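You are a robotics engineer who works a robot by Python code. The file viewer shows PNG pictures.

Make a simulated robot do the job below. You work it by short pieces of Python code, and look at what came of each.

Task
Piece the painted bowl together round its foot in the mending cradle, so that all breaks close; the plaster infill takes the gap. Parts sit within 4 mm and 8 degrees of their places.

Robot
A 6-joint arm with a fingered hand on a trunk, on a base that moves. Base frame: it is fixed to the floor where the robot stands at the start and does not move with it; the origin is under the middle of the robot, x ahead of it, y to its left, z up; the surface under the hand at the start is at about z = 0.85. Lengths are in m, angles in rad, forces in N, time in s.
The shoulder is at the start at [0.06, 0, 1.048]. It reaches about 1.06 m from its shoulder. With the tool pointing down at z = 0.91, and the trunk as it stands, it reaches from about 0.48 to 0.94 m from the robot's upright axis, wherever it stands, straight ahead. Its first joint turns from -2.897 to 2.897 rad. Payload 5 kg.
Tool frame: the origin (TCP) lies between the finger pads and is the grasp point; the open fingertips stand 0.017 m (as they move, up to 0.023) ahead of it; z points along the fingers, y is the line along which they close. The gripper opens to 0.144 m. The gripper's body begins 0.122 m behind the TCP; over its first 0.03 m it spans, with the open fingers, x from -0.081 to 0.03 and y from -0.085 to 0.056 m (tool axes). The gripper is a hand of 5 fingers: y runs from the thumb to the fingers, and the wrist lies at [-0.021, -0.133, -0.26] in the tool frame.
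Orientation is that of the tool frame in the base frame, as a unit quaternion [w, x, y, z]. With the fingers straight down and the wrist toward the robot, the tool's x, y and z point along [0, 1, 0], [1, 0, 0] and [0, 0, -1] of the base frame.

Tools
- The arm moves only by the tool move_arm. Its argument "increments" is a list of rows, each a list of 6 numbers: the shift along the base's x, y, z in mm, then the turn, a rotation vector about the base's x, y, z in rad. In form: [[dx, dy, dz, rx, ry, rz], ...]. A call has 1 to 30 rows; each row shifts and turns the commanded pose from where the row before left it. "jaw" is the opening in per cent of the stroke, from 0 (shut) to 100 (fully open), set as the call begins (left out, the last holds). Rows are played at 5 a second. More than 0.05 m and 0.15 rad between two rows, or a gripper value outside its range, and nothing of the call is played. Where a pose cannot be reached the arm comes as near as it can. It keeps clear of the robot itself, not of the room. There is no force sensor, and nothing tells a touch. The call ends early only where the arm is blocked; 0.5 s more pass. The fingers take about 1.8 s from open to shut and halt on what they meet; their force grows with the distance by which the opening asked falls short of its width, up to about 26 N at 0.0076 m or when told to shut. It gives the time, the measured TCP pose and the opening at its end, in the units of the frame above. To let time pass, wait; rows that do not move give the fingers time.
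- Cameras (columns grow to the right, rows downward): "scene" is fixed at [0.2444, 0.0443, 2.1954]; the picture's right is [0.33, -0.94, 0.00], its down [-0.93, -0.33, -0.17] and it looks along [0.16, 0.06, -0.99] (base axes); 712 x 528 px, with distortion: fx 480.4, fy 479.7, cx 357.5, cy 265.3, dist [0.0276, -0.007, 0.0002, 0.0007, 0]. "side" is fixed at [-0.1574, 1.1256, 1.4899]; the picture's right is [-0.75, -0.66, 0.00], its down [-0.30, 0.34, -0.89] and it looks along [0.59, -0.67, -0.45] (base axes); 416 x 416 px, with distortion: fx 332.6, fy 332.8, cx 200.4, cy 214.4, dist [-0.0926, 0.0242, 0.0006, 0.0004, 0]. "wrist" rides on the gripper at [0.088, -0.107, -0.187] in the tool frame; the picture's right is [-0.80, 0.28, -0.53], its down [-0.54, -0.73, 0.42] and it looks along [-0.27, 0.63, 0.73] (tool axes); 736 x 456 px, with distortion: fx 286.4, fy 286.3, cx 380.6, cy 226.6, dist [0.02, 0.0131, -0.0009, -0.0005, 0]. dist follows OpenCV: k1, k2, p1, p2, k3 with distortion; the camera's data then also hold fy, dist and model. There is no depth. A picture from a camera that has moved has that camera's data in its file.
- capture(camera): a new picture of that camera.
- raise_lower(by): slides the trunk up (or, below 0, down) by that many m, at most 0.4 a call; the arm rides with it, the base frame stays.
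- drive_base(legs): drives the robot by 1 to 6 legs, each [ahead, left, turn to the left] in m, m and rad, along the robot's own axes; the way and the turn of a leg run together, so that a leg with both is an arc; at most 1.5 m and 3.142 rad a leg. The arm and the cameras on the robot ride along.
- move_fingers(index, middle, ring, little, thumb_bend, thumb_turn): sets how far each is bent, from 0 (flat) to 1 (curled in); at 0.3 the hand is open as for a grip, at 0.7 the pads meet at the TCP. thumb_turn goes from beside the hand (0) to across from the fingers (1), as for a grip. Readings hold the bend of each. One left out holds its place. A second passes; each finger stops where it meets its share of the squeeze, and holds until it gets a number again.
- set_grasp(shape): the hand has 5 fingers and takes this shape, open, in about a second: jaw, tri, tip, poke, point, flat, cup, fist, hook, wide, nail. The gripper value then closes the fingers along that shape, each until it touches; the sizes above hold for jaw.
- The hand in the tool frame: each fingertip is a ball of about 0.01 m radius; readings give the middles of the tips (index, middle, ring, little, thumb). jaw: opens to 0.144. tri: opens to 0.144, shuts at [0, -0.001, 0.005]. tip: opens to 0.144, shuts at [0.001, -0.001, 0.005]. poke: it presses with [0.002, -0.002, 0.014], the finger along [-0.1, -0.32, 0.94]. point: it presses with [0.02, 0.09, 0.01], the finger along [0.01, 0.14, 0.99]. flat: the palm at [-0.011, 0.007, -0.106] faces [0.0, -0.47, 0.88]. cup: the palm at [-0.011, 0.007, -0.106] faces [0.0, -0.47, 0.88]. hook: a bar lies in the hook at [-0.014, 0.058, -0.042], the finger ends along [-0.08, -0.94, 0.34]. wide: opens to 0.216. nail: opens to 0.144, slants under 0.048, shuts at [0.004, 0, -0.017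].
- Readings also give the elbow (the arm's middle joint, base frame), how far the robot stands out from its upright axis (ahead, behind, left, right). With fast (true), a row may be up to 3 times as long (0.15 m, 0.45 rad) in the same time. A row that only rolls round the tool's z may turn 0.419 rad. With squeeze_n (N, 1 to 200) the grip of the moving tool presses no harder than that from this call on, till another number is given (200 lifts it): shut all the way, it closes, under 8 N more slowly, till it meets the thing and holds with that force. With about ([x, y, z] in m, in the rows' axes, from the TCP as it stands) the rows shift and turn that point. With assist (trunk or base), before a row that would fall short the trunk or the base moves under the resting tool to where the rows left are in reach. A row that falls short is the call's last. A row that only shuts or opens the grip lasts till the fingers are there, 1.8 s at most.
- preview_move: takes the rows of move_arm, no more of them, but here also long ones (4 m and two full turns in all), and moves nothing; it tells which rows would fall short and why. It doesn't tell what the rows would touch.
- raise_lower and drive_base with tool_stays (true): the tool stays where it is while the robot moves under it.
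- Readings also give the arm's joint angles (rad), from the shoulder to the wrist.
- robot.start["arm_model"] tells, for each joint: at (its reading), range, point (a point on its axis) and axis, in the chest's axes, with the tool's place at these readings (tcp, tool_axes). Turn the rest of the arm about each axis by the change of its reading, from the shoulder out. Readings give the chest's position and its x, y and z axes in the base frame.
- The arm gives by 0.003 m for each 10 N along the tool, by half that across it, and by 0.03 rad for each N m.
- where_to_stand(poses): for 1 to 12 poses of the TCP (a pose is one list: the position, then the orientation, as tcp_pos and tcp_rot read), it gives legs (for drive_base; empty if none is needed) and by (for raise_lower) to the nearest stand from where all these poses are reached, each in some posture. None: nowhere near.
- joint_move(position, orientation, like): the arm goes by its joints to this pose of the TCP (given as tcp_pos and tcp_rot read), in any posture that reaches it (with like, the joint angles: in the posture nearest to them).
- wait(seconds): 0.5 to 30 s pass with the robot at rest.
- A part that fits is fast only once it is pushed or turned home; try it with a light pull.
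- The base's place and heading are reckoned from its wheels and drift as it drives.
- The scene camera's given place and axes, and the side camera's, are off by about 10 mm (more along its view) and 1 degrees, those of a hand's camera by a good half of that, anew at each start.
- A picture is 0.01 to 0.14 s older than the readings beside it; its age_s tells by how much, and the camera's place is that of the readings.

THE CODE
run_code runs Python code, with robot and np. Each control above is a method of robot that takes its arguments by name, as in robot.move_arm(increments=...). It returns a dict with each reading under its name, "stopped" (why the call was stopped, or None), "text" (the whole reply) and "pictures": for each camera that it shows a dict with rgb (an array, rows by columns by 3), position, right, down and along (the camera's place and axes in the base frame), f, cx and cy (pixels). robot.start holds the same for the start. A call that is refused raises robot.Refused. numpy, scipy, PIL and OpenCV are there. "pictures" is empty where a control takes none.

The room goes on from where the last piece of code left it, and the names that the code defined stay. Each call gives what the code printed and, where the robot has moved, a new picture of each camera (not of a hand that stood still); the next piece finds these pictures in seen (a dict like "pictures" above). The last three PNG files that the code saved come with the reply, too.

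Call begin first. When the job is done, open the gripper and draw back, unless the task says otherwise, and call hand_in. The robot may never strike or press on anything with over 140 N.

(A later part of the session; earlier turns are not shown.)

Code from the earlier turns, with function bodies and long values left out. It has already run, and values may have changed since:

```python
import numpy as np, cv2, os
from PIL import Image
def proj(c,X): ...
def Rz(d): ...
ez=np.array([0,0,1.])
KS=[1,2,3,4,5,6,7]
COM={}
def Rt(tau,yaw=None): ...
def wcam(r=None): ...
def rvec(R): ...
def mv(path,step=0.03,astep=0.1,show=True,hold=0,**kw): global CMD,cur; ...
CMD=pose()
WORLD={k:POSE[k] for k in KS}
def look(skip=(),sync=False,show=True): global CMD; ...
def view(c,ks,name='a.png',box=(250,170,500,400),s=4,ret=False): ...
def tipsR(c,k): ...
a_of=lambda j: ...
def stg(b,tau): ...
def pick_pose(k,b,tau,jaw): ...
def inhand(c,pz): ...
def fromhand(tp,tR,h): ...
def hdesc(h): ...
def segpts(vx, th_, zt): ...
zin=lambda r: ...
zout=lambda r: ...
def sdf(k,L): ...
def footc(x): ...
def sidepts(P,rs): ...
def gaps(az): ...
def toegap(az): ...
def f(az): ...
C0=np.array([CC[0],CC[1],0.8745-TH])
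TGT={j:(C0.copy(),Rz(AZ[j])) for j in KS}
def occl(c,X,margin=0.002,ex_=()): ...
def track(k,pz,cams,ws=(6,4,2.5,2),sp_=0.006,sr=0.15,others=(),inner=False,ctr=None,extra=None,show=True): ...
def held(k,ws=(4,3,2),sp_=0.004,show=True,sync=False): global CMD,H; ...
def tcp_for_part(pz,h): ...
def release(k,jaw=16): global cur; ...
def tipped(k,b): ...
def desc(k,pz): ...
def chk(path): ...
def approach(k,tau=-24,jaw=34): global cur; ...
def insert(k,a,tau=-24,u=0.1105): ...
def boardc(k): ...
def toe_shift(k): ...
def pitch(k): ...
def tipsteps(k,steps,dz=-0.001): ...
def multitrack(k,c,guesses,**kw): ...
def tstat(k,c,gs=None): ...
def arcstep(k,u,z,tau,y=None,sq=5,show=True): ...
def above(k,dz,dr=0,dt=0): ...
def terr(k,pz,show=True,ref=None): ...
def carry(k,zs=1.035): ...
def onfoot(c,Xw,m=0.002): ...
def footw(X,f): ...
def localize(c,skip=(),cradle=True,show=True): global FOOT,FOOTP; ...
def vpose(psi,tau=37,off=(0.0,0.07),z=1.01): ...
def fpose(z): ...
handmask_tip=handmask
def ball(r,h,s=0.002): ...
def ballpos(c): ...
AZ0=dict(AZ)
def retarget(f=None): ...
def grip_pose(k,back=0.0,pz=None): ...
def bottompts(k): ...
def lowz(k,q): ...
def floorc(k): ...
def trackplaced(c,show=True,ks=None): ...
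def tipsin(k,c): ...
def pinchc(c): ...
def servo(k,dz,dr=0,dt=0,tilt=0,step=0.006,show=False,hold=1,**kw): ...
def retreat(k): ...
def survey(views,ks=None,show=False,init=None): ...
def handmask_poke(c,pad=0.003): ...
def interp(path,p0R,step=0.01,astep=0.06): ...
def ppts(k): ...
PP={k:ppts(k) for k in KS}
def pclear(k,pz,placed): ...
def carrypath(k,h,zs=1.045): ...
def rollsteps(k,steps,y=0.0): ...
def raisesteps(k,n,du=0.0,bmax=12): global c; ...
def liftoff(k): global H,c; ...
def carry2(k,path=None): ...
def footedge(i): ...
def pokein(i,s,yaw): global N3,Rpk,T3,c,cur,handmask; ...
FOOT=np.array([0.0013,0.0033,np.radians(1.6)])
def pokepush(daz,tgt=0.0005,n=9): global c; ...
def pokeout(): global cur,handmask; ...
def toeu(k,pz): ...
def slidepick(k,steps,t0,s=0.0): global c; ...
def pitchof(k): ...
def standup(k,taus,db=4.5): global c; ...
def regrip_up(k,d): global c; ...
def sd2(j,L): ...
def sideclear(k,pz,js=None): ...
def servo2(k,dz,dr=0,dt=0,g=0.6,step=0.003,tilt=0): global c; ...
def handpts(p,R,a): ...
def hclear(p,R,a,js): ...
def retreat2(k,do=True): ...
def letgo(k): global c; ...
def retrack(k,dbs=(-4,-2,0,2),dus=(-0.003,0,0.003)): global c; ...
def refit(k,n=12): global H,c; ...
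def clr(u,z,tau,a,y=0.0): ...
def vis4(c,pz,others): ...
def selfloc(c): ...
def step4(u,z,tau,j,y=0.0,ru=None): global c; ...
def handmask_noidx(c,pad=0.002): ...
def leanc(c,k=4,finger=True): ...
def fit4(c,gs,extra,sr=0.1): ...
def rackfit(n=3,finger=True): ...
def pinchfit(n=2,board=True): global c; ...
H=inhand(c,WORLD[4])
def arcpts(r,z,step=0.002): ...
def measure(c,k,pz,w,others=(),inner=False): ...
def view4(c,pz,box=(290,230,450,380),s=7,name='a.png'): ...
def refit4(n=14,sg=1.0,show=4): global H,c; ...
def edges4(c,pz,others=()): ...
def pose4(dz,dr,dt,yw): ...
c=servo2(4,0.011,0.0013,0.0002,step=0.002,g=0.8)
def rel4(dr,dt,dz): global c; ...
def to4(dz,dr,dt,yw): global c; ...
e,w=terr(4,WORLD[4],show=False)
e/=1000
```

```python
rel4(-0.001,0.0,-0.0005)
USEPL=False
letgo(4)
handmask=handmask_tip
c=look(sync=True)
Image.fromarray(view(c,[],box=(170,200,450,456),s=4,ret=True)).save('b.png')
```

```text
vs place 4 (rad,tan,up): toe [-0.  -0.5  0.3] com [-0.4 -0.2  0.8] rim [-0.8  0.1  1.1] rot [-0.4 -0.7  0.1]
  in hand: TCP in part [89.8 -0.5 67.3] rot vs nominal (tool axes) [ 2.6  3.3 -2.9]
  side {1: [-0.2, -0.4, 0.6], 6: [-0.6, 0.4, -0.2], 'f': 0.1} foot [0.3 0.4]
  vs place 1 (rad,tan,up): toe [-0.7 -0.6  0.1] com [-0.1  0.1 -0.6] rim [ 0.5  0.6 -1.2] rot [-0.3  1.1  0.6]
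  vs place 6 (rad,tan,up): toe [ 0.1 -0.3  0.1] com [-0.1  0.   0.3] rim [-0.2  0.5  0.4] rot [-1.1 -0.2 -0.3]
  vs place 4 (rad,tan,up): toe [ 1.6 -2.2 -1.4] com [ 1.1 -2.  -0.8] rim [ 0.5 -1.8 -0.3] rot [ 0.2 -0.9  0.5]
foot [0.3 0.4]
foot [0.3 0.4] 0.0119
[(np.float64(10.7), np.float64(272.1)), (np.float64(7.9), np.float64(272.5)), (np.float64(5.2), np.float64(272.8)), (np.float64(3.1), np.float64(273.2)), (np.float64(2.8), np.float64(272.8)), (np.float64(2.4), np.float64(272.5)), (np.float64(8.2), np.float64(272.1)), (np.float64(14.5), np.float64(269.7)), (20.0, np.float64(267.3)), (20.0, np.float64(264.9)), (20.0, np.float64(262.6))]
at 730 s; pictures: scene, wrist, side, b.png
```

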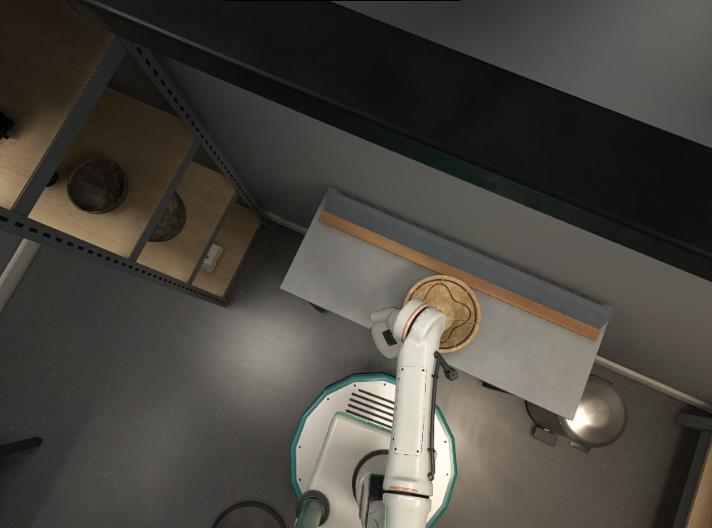

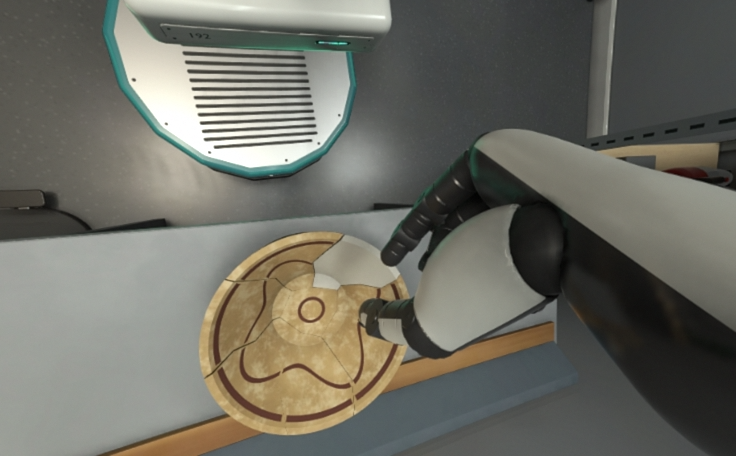

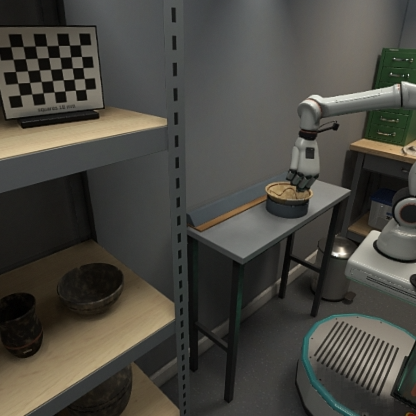

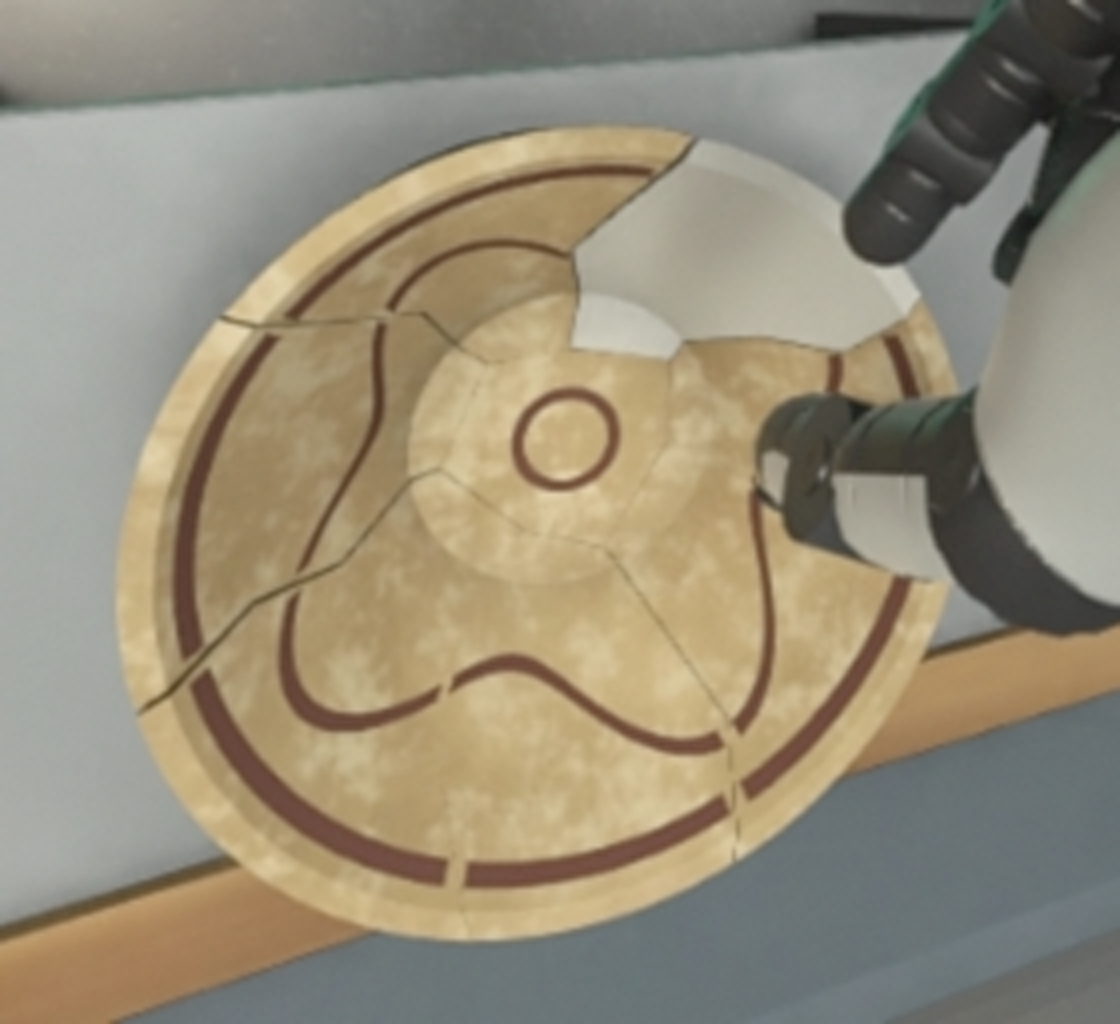

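```python
USEPL=True
WORLD[4]=TGT[4]
mv([(CMD[0]+ez*0.015,CMD[1])],show=False)
views=[vpose(120,22,(0.03,0.07),1.02),vpose(70,20,(0.03,0.07)),vpose(20,20,(0.03,0.07)),vpose(-40,22,(0.03,0.08))]
assert chk(views)
cams=survey(views)
def report(f):
    for j in KS:
        R0_=Rz(AZ0[j]+np.degrees(f[2])); p0=C0+[f[0],f[1],0]; p,R=WORLD[j]
        d=lambda L:np.linalg.norm(L@R.T+p-L@R0_.T-p0,axis=-1)*1000
        print('  part',j,'centre %.1f mm'%d(COM[j]),'worst point %.1f mm'%d(PP[j]).max(),'angle %.1f deg'%np.degrees(np.linalg.norm(rvec(R0_.T@R))))
print('against the foot',FOOT); report(FOOT)
print('against the foot as it lay at the start'); report(np.zeros(3))
ims=[view(c_,[],box=(165,95,445,355),s=3,ret=True) for c_ in cams]
Image.fromarray(np.vstack([np.hstack(ims[:2]),np.hstack(ims[2:])])).save('a.png')
```

```text
foot [0.3 0. ] 0.4
  vs place 7 (rad,tan,up): toe [-0.8  0.   0.1] com [-0.2  0.3 -0.5] rim [ 0.4  0.5 -1.1] rot [0.2 1.1 0.5]
  vs place 1 (rad,tan,up): toe [-1.  -0.6  0.4] com [-0.3 -0.  -0.5] rim [ 0.4  0.4 -1.2] rot [-0.3  1.3  0.5]
  vs place 3 (rad,tan,up): toe [-0.8  0.4  0.1] com [-0.3  0.9 -0.5] rim [ 0.2  1.3 -1. ] rot [0.1 0.9 0.7]
  vs place 2 (rad,tan,up): toe [-0.8  0.2  0. ] com [-0.4  0.4 -0.4] rim [-0.1  0.6 -0.8] rot [0.4 0.7 0.7]
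  vs place 5 (rad,tan,up): toe [-0.7  0.3  0.8] com [-0.7  0.7  0.8] rim [-0.8  1.   0.9] rot [-0.2 -0.   0.4]
  vs place 6 (rad,tan,up): toe [-0.7 -0.2  0.9] com [-0.5  0.   0.7] rim [-0.3  0.2  0.5] rot [-0.4  0.3 -0. ]
  vs place 4 (rad,tan,up): toe [ 0.3 -0.3 -0.5] com [ 0.3 -0.2 -0.5] rim [ 0.3 -0.1 -0.5] rot [-0.3  0.1 -0.1]
against the foot [0.0003 0.     0.0077]
  part 1 centre 1.2 mm worst point 2.5 mm angle 1.9 deg
  part 2 centre 1.5 mm worst point 2.2 mm angle 1.7 deg
  part 3 centre 2.0 mm worst point 2.9 mm angle 1.8 deg
  part 4 centre 1.1 mm worst point 1.7 mm angle 0.8 deg
  part 5 centre 2.1 mm worst point 3.0 mm angle 1.3 deg
  part 6 centre 1.4 mm worst point 2.0 mm angle 1.0 deg
  part 7 centre 1.3 mm worst point 2.5 mm angle 1.8 deg
against the foot as it lay at the start
  part 1 centre 1.8 mm worst point 3.0 mm angle 2.3 deg
  part 2 centre 2.0 mm worst point 3.1 mm angle 2.1 deg
  part 3 centre 2.7 mm worst point 3.9 mm angle 2.2 deg
  part 4 centre 1.3 mm worst point 2.1 mm angle 1.2 deg
  part 5 centre 2.3 mm worst point 3.5 mm angle 1.7 deg
  part 6 centre 1.6 mm worst point 2.4 mm angle 1.4 deg
  part 7 centre 2.1 mm worst point 3.3 mm angle 2.1 deg
at 739 s; pictures: scene, wrist, side, a.png
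```

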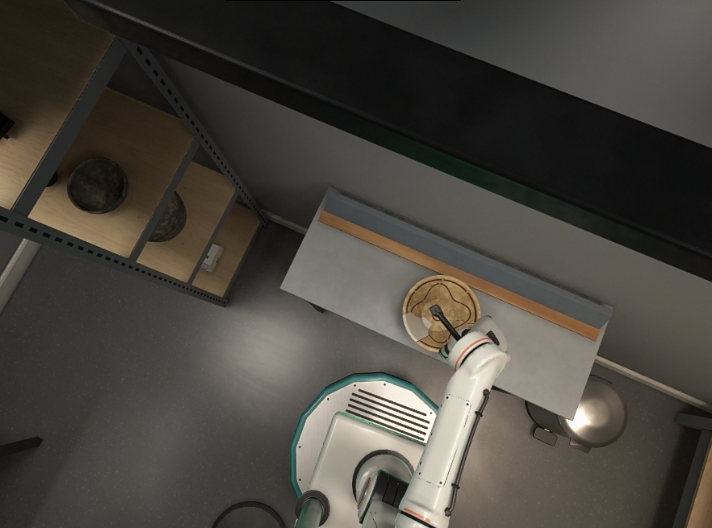

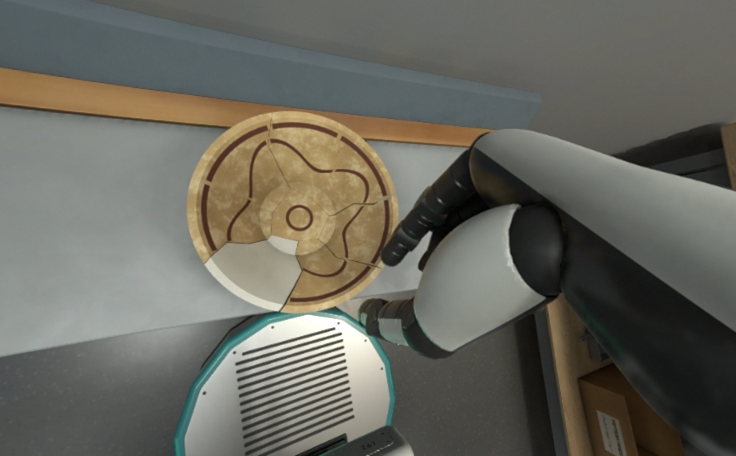

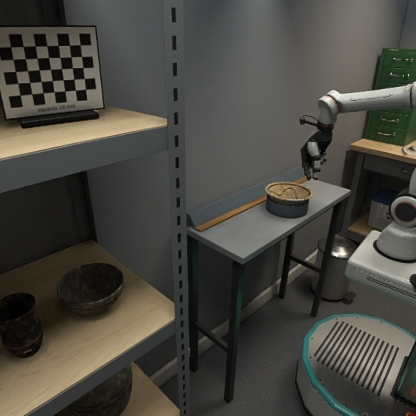

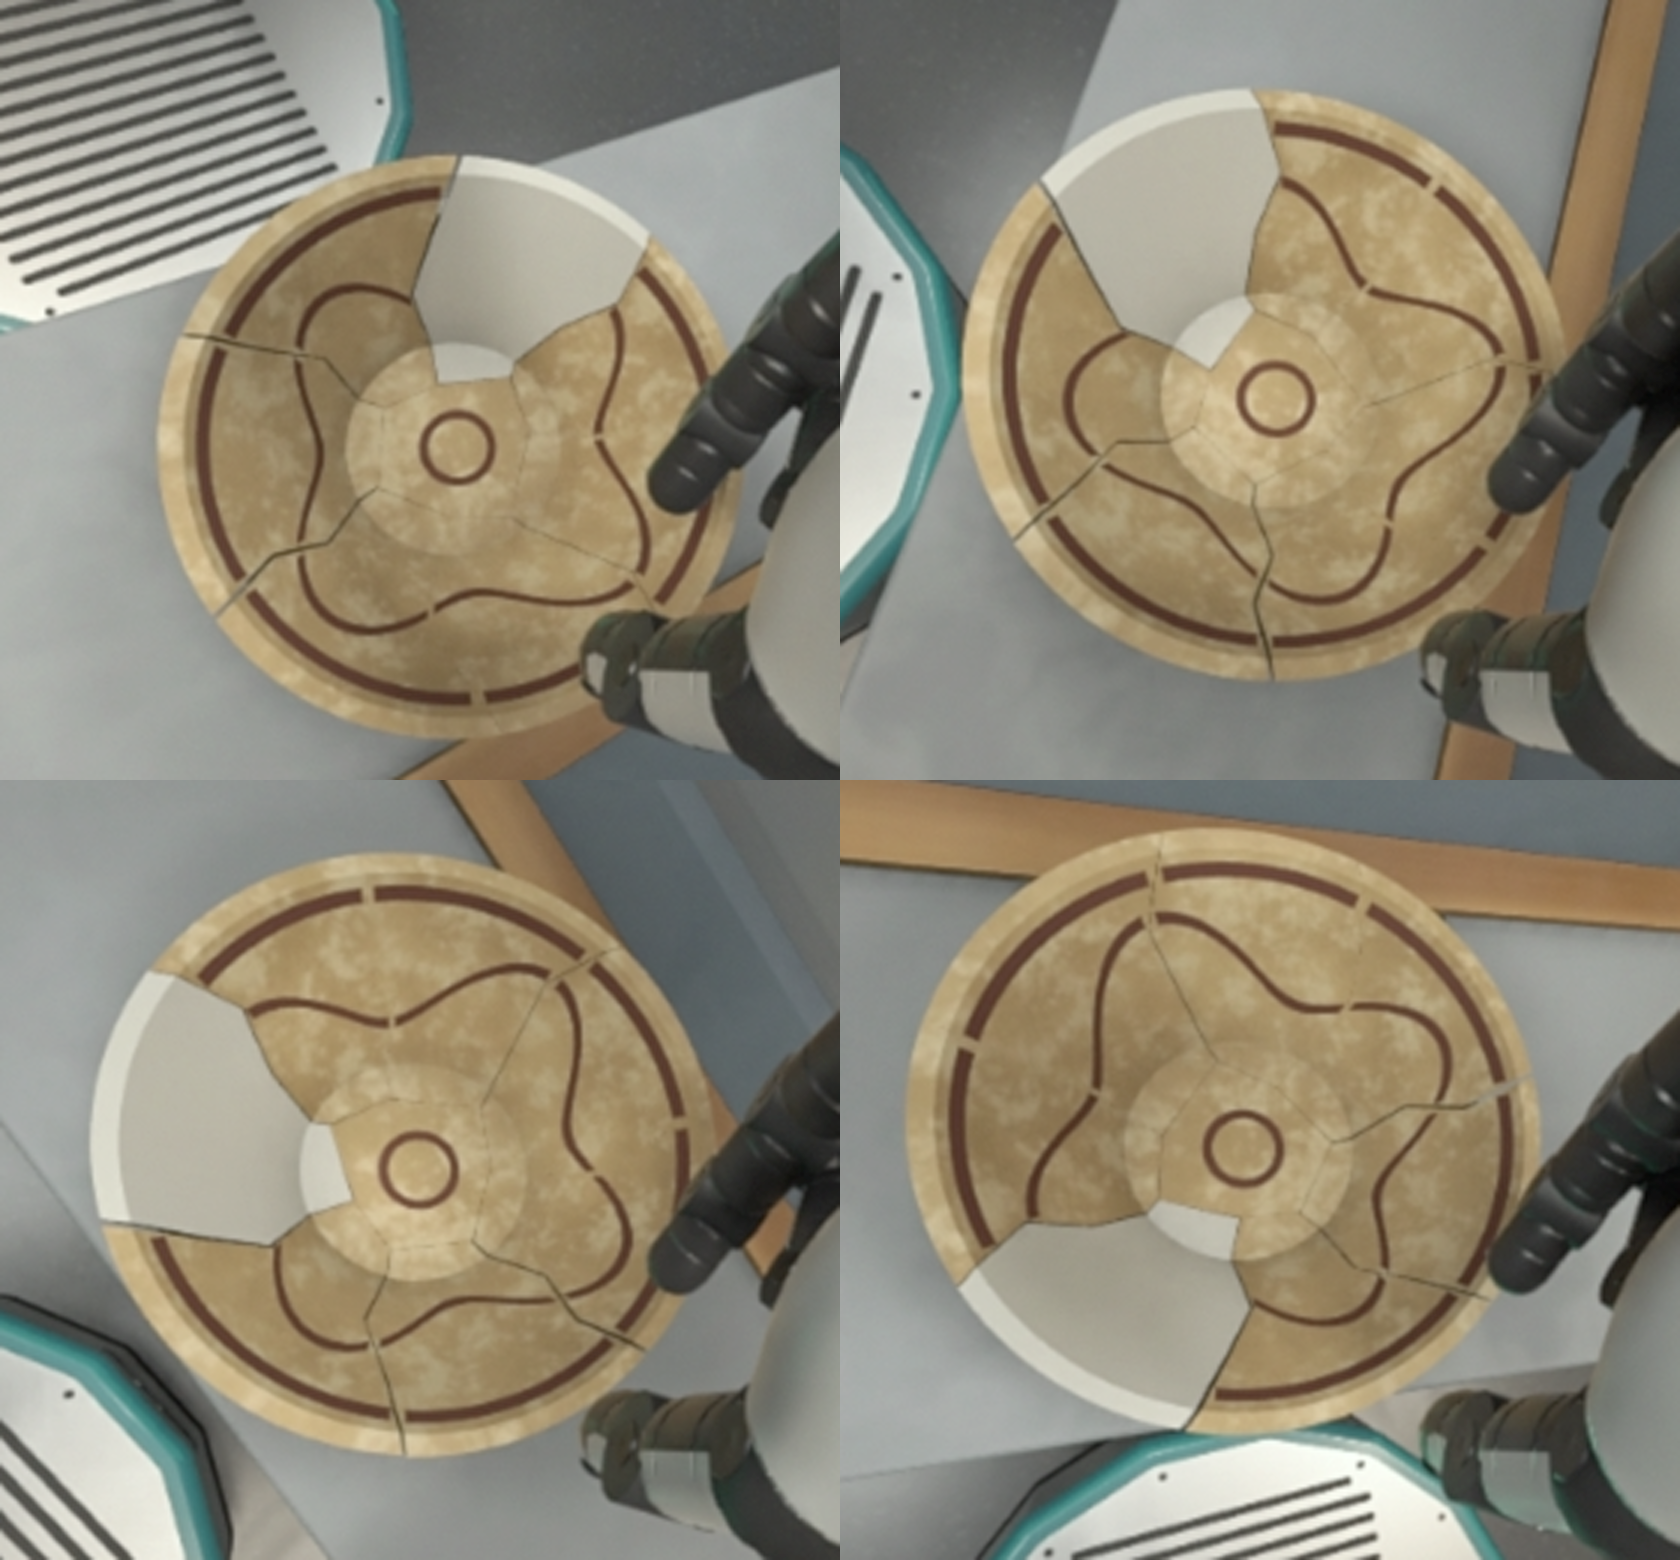

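```python
pth=[(CMD[0]+ez*0.08,CMD[1]),(np.array([0.33,-0.19,1.16]),Rt(10,-20))]
assert chk(pth)
mv(pth,show=False,hold=1)
mv([CMD],jaw=100,squeeze_n=200,hold=8,show=False)
cur=robot.wait(seconds=3)
print(cur['gripper_width'],cur['tcp_pos'])
c=wcam(); uv=proj(c,np.array([C0+[0,0,0.05]]))[0].astype(int); print(uv)
x0=int(np.clip(uv[0]-100,0,536)); y0=int(np.clip(uv[1]-100,0,256))
Image.fromarray(view(c,[],box=(x0,y0,x0+200,y0+200),s=5,ret=True)).save('a.png')
s=robot.capture(camera='scene')['pictures']['scene']['rgb']
Image.fromarray(cv2.resize(s[170:430,270:630],None,fx=3,fy=3,interpolation=cv2.INTER_CUBIC)).save('b.png')
```

```text
0.1374 [0.3302, -0.1891, 1.1607]
[257 231]
at 752 s; pictures: scene, wrist, side, a.png, b.png
```

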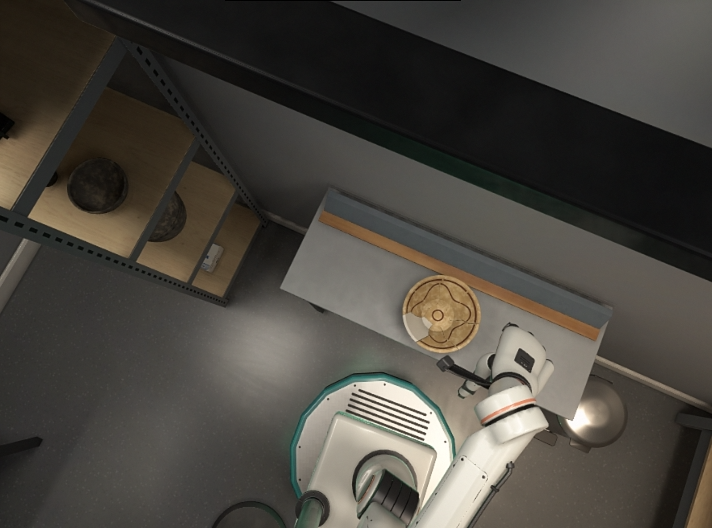

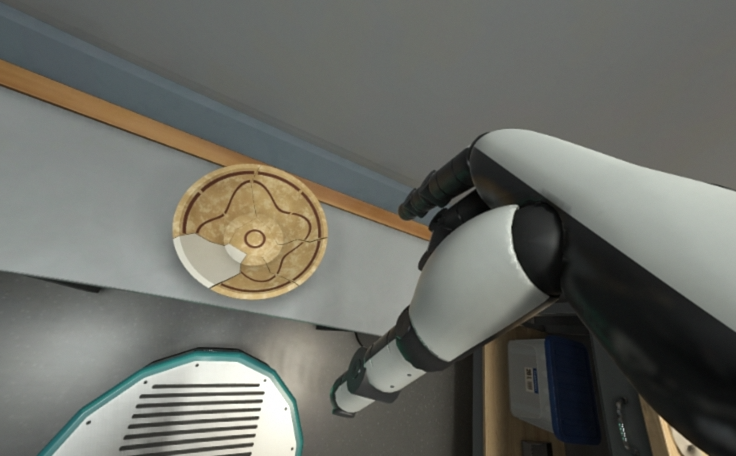

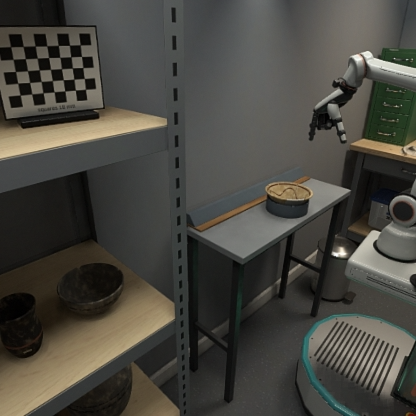

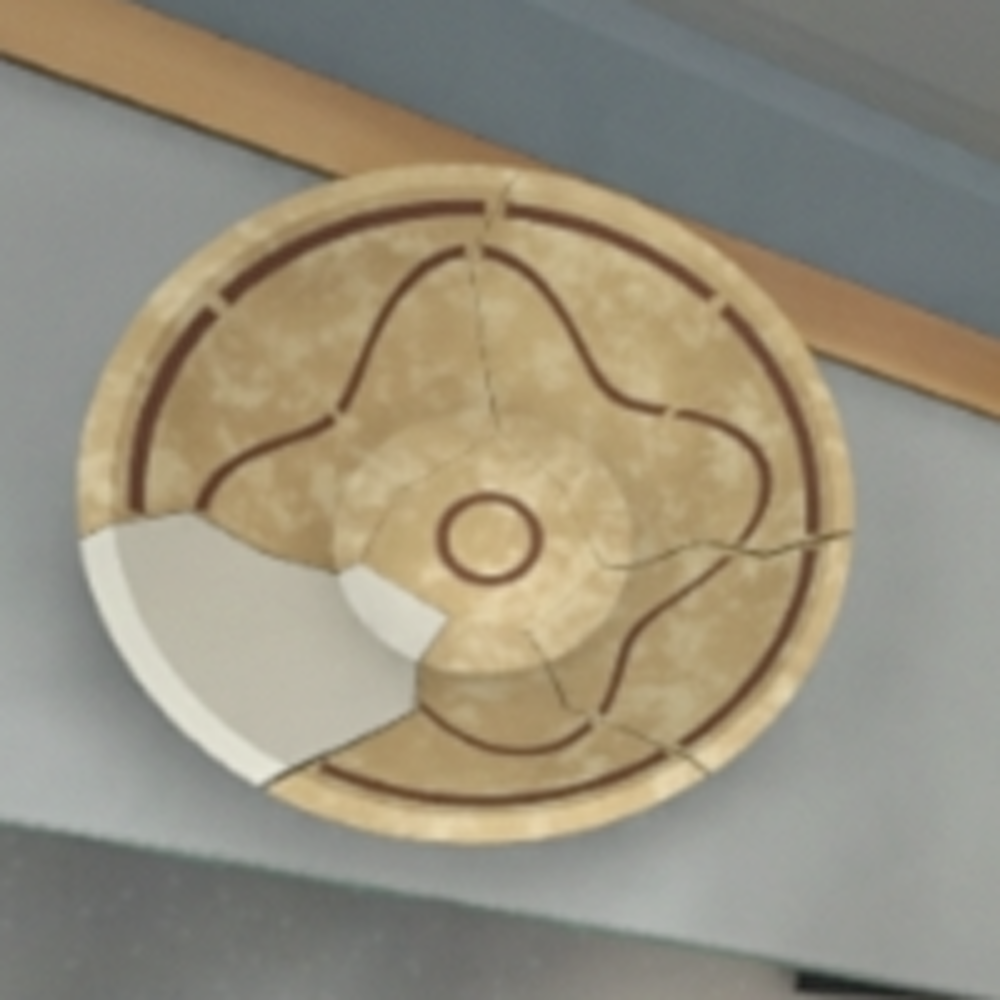

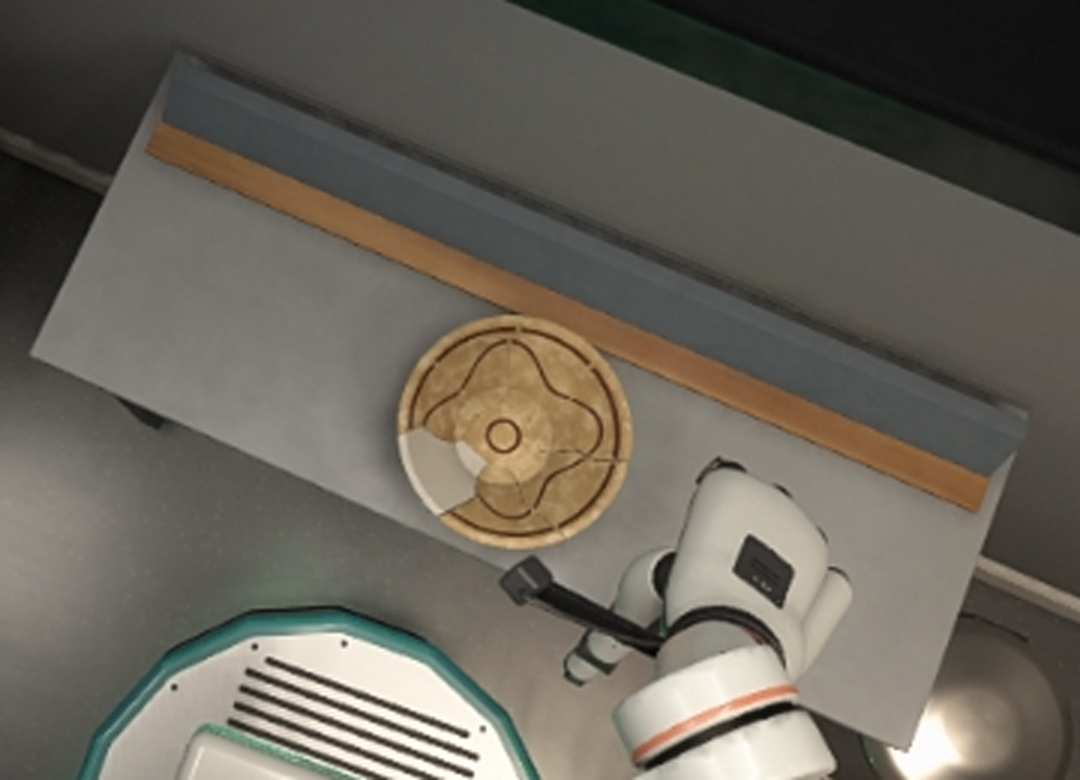

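Request:
hand_in()

```text
Handed in.
```

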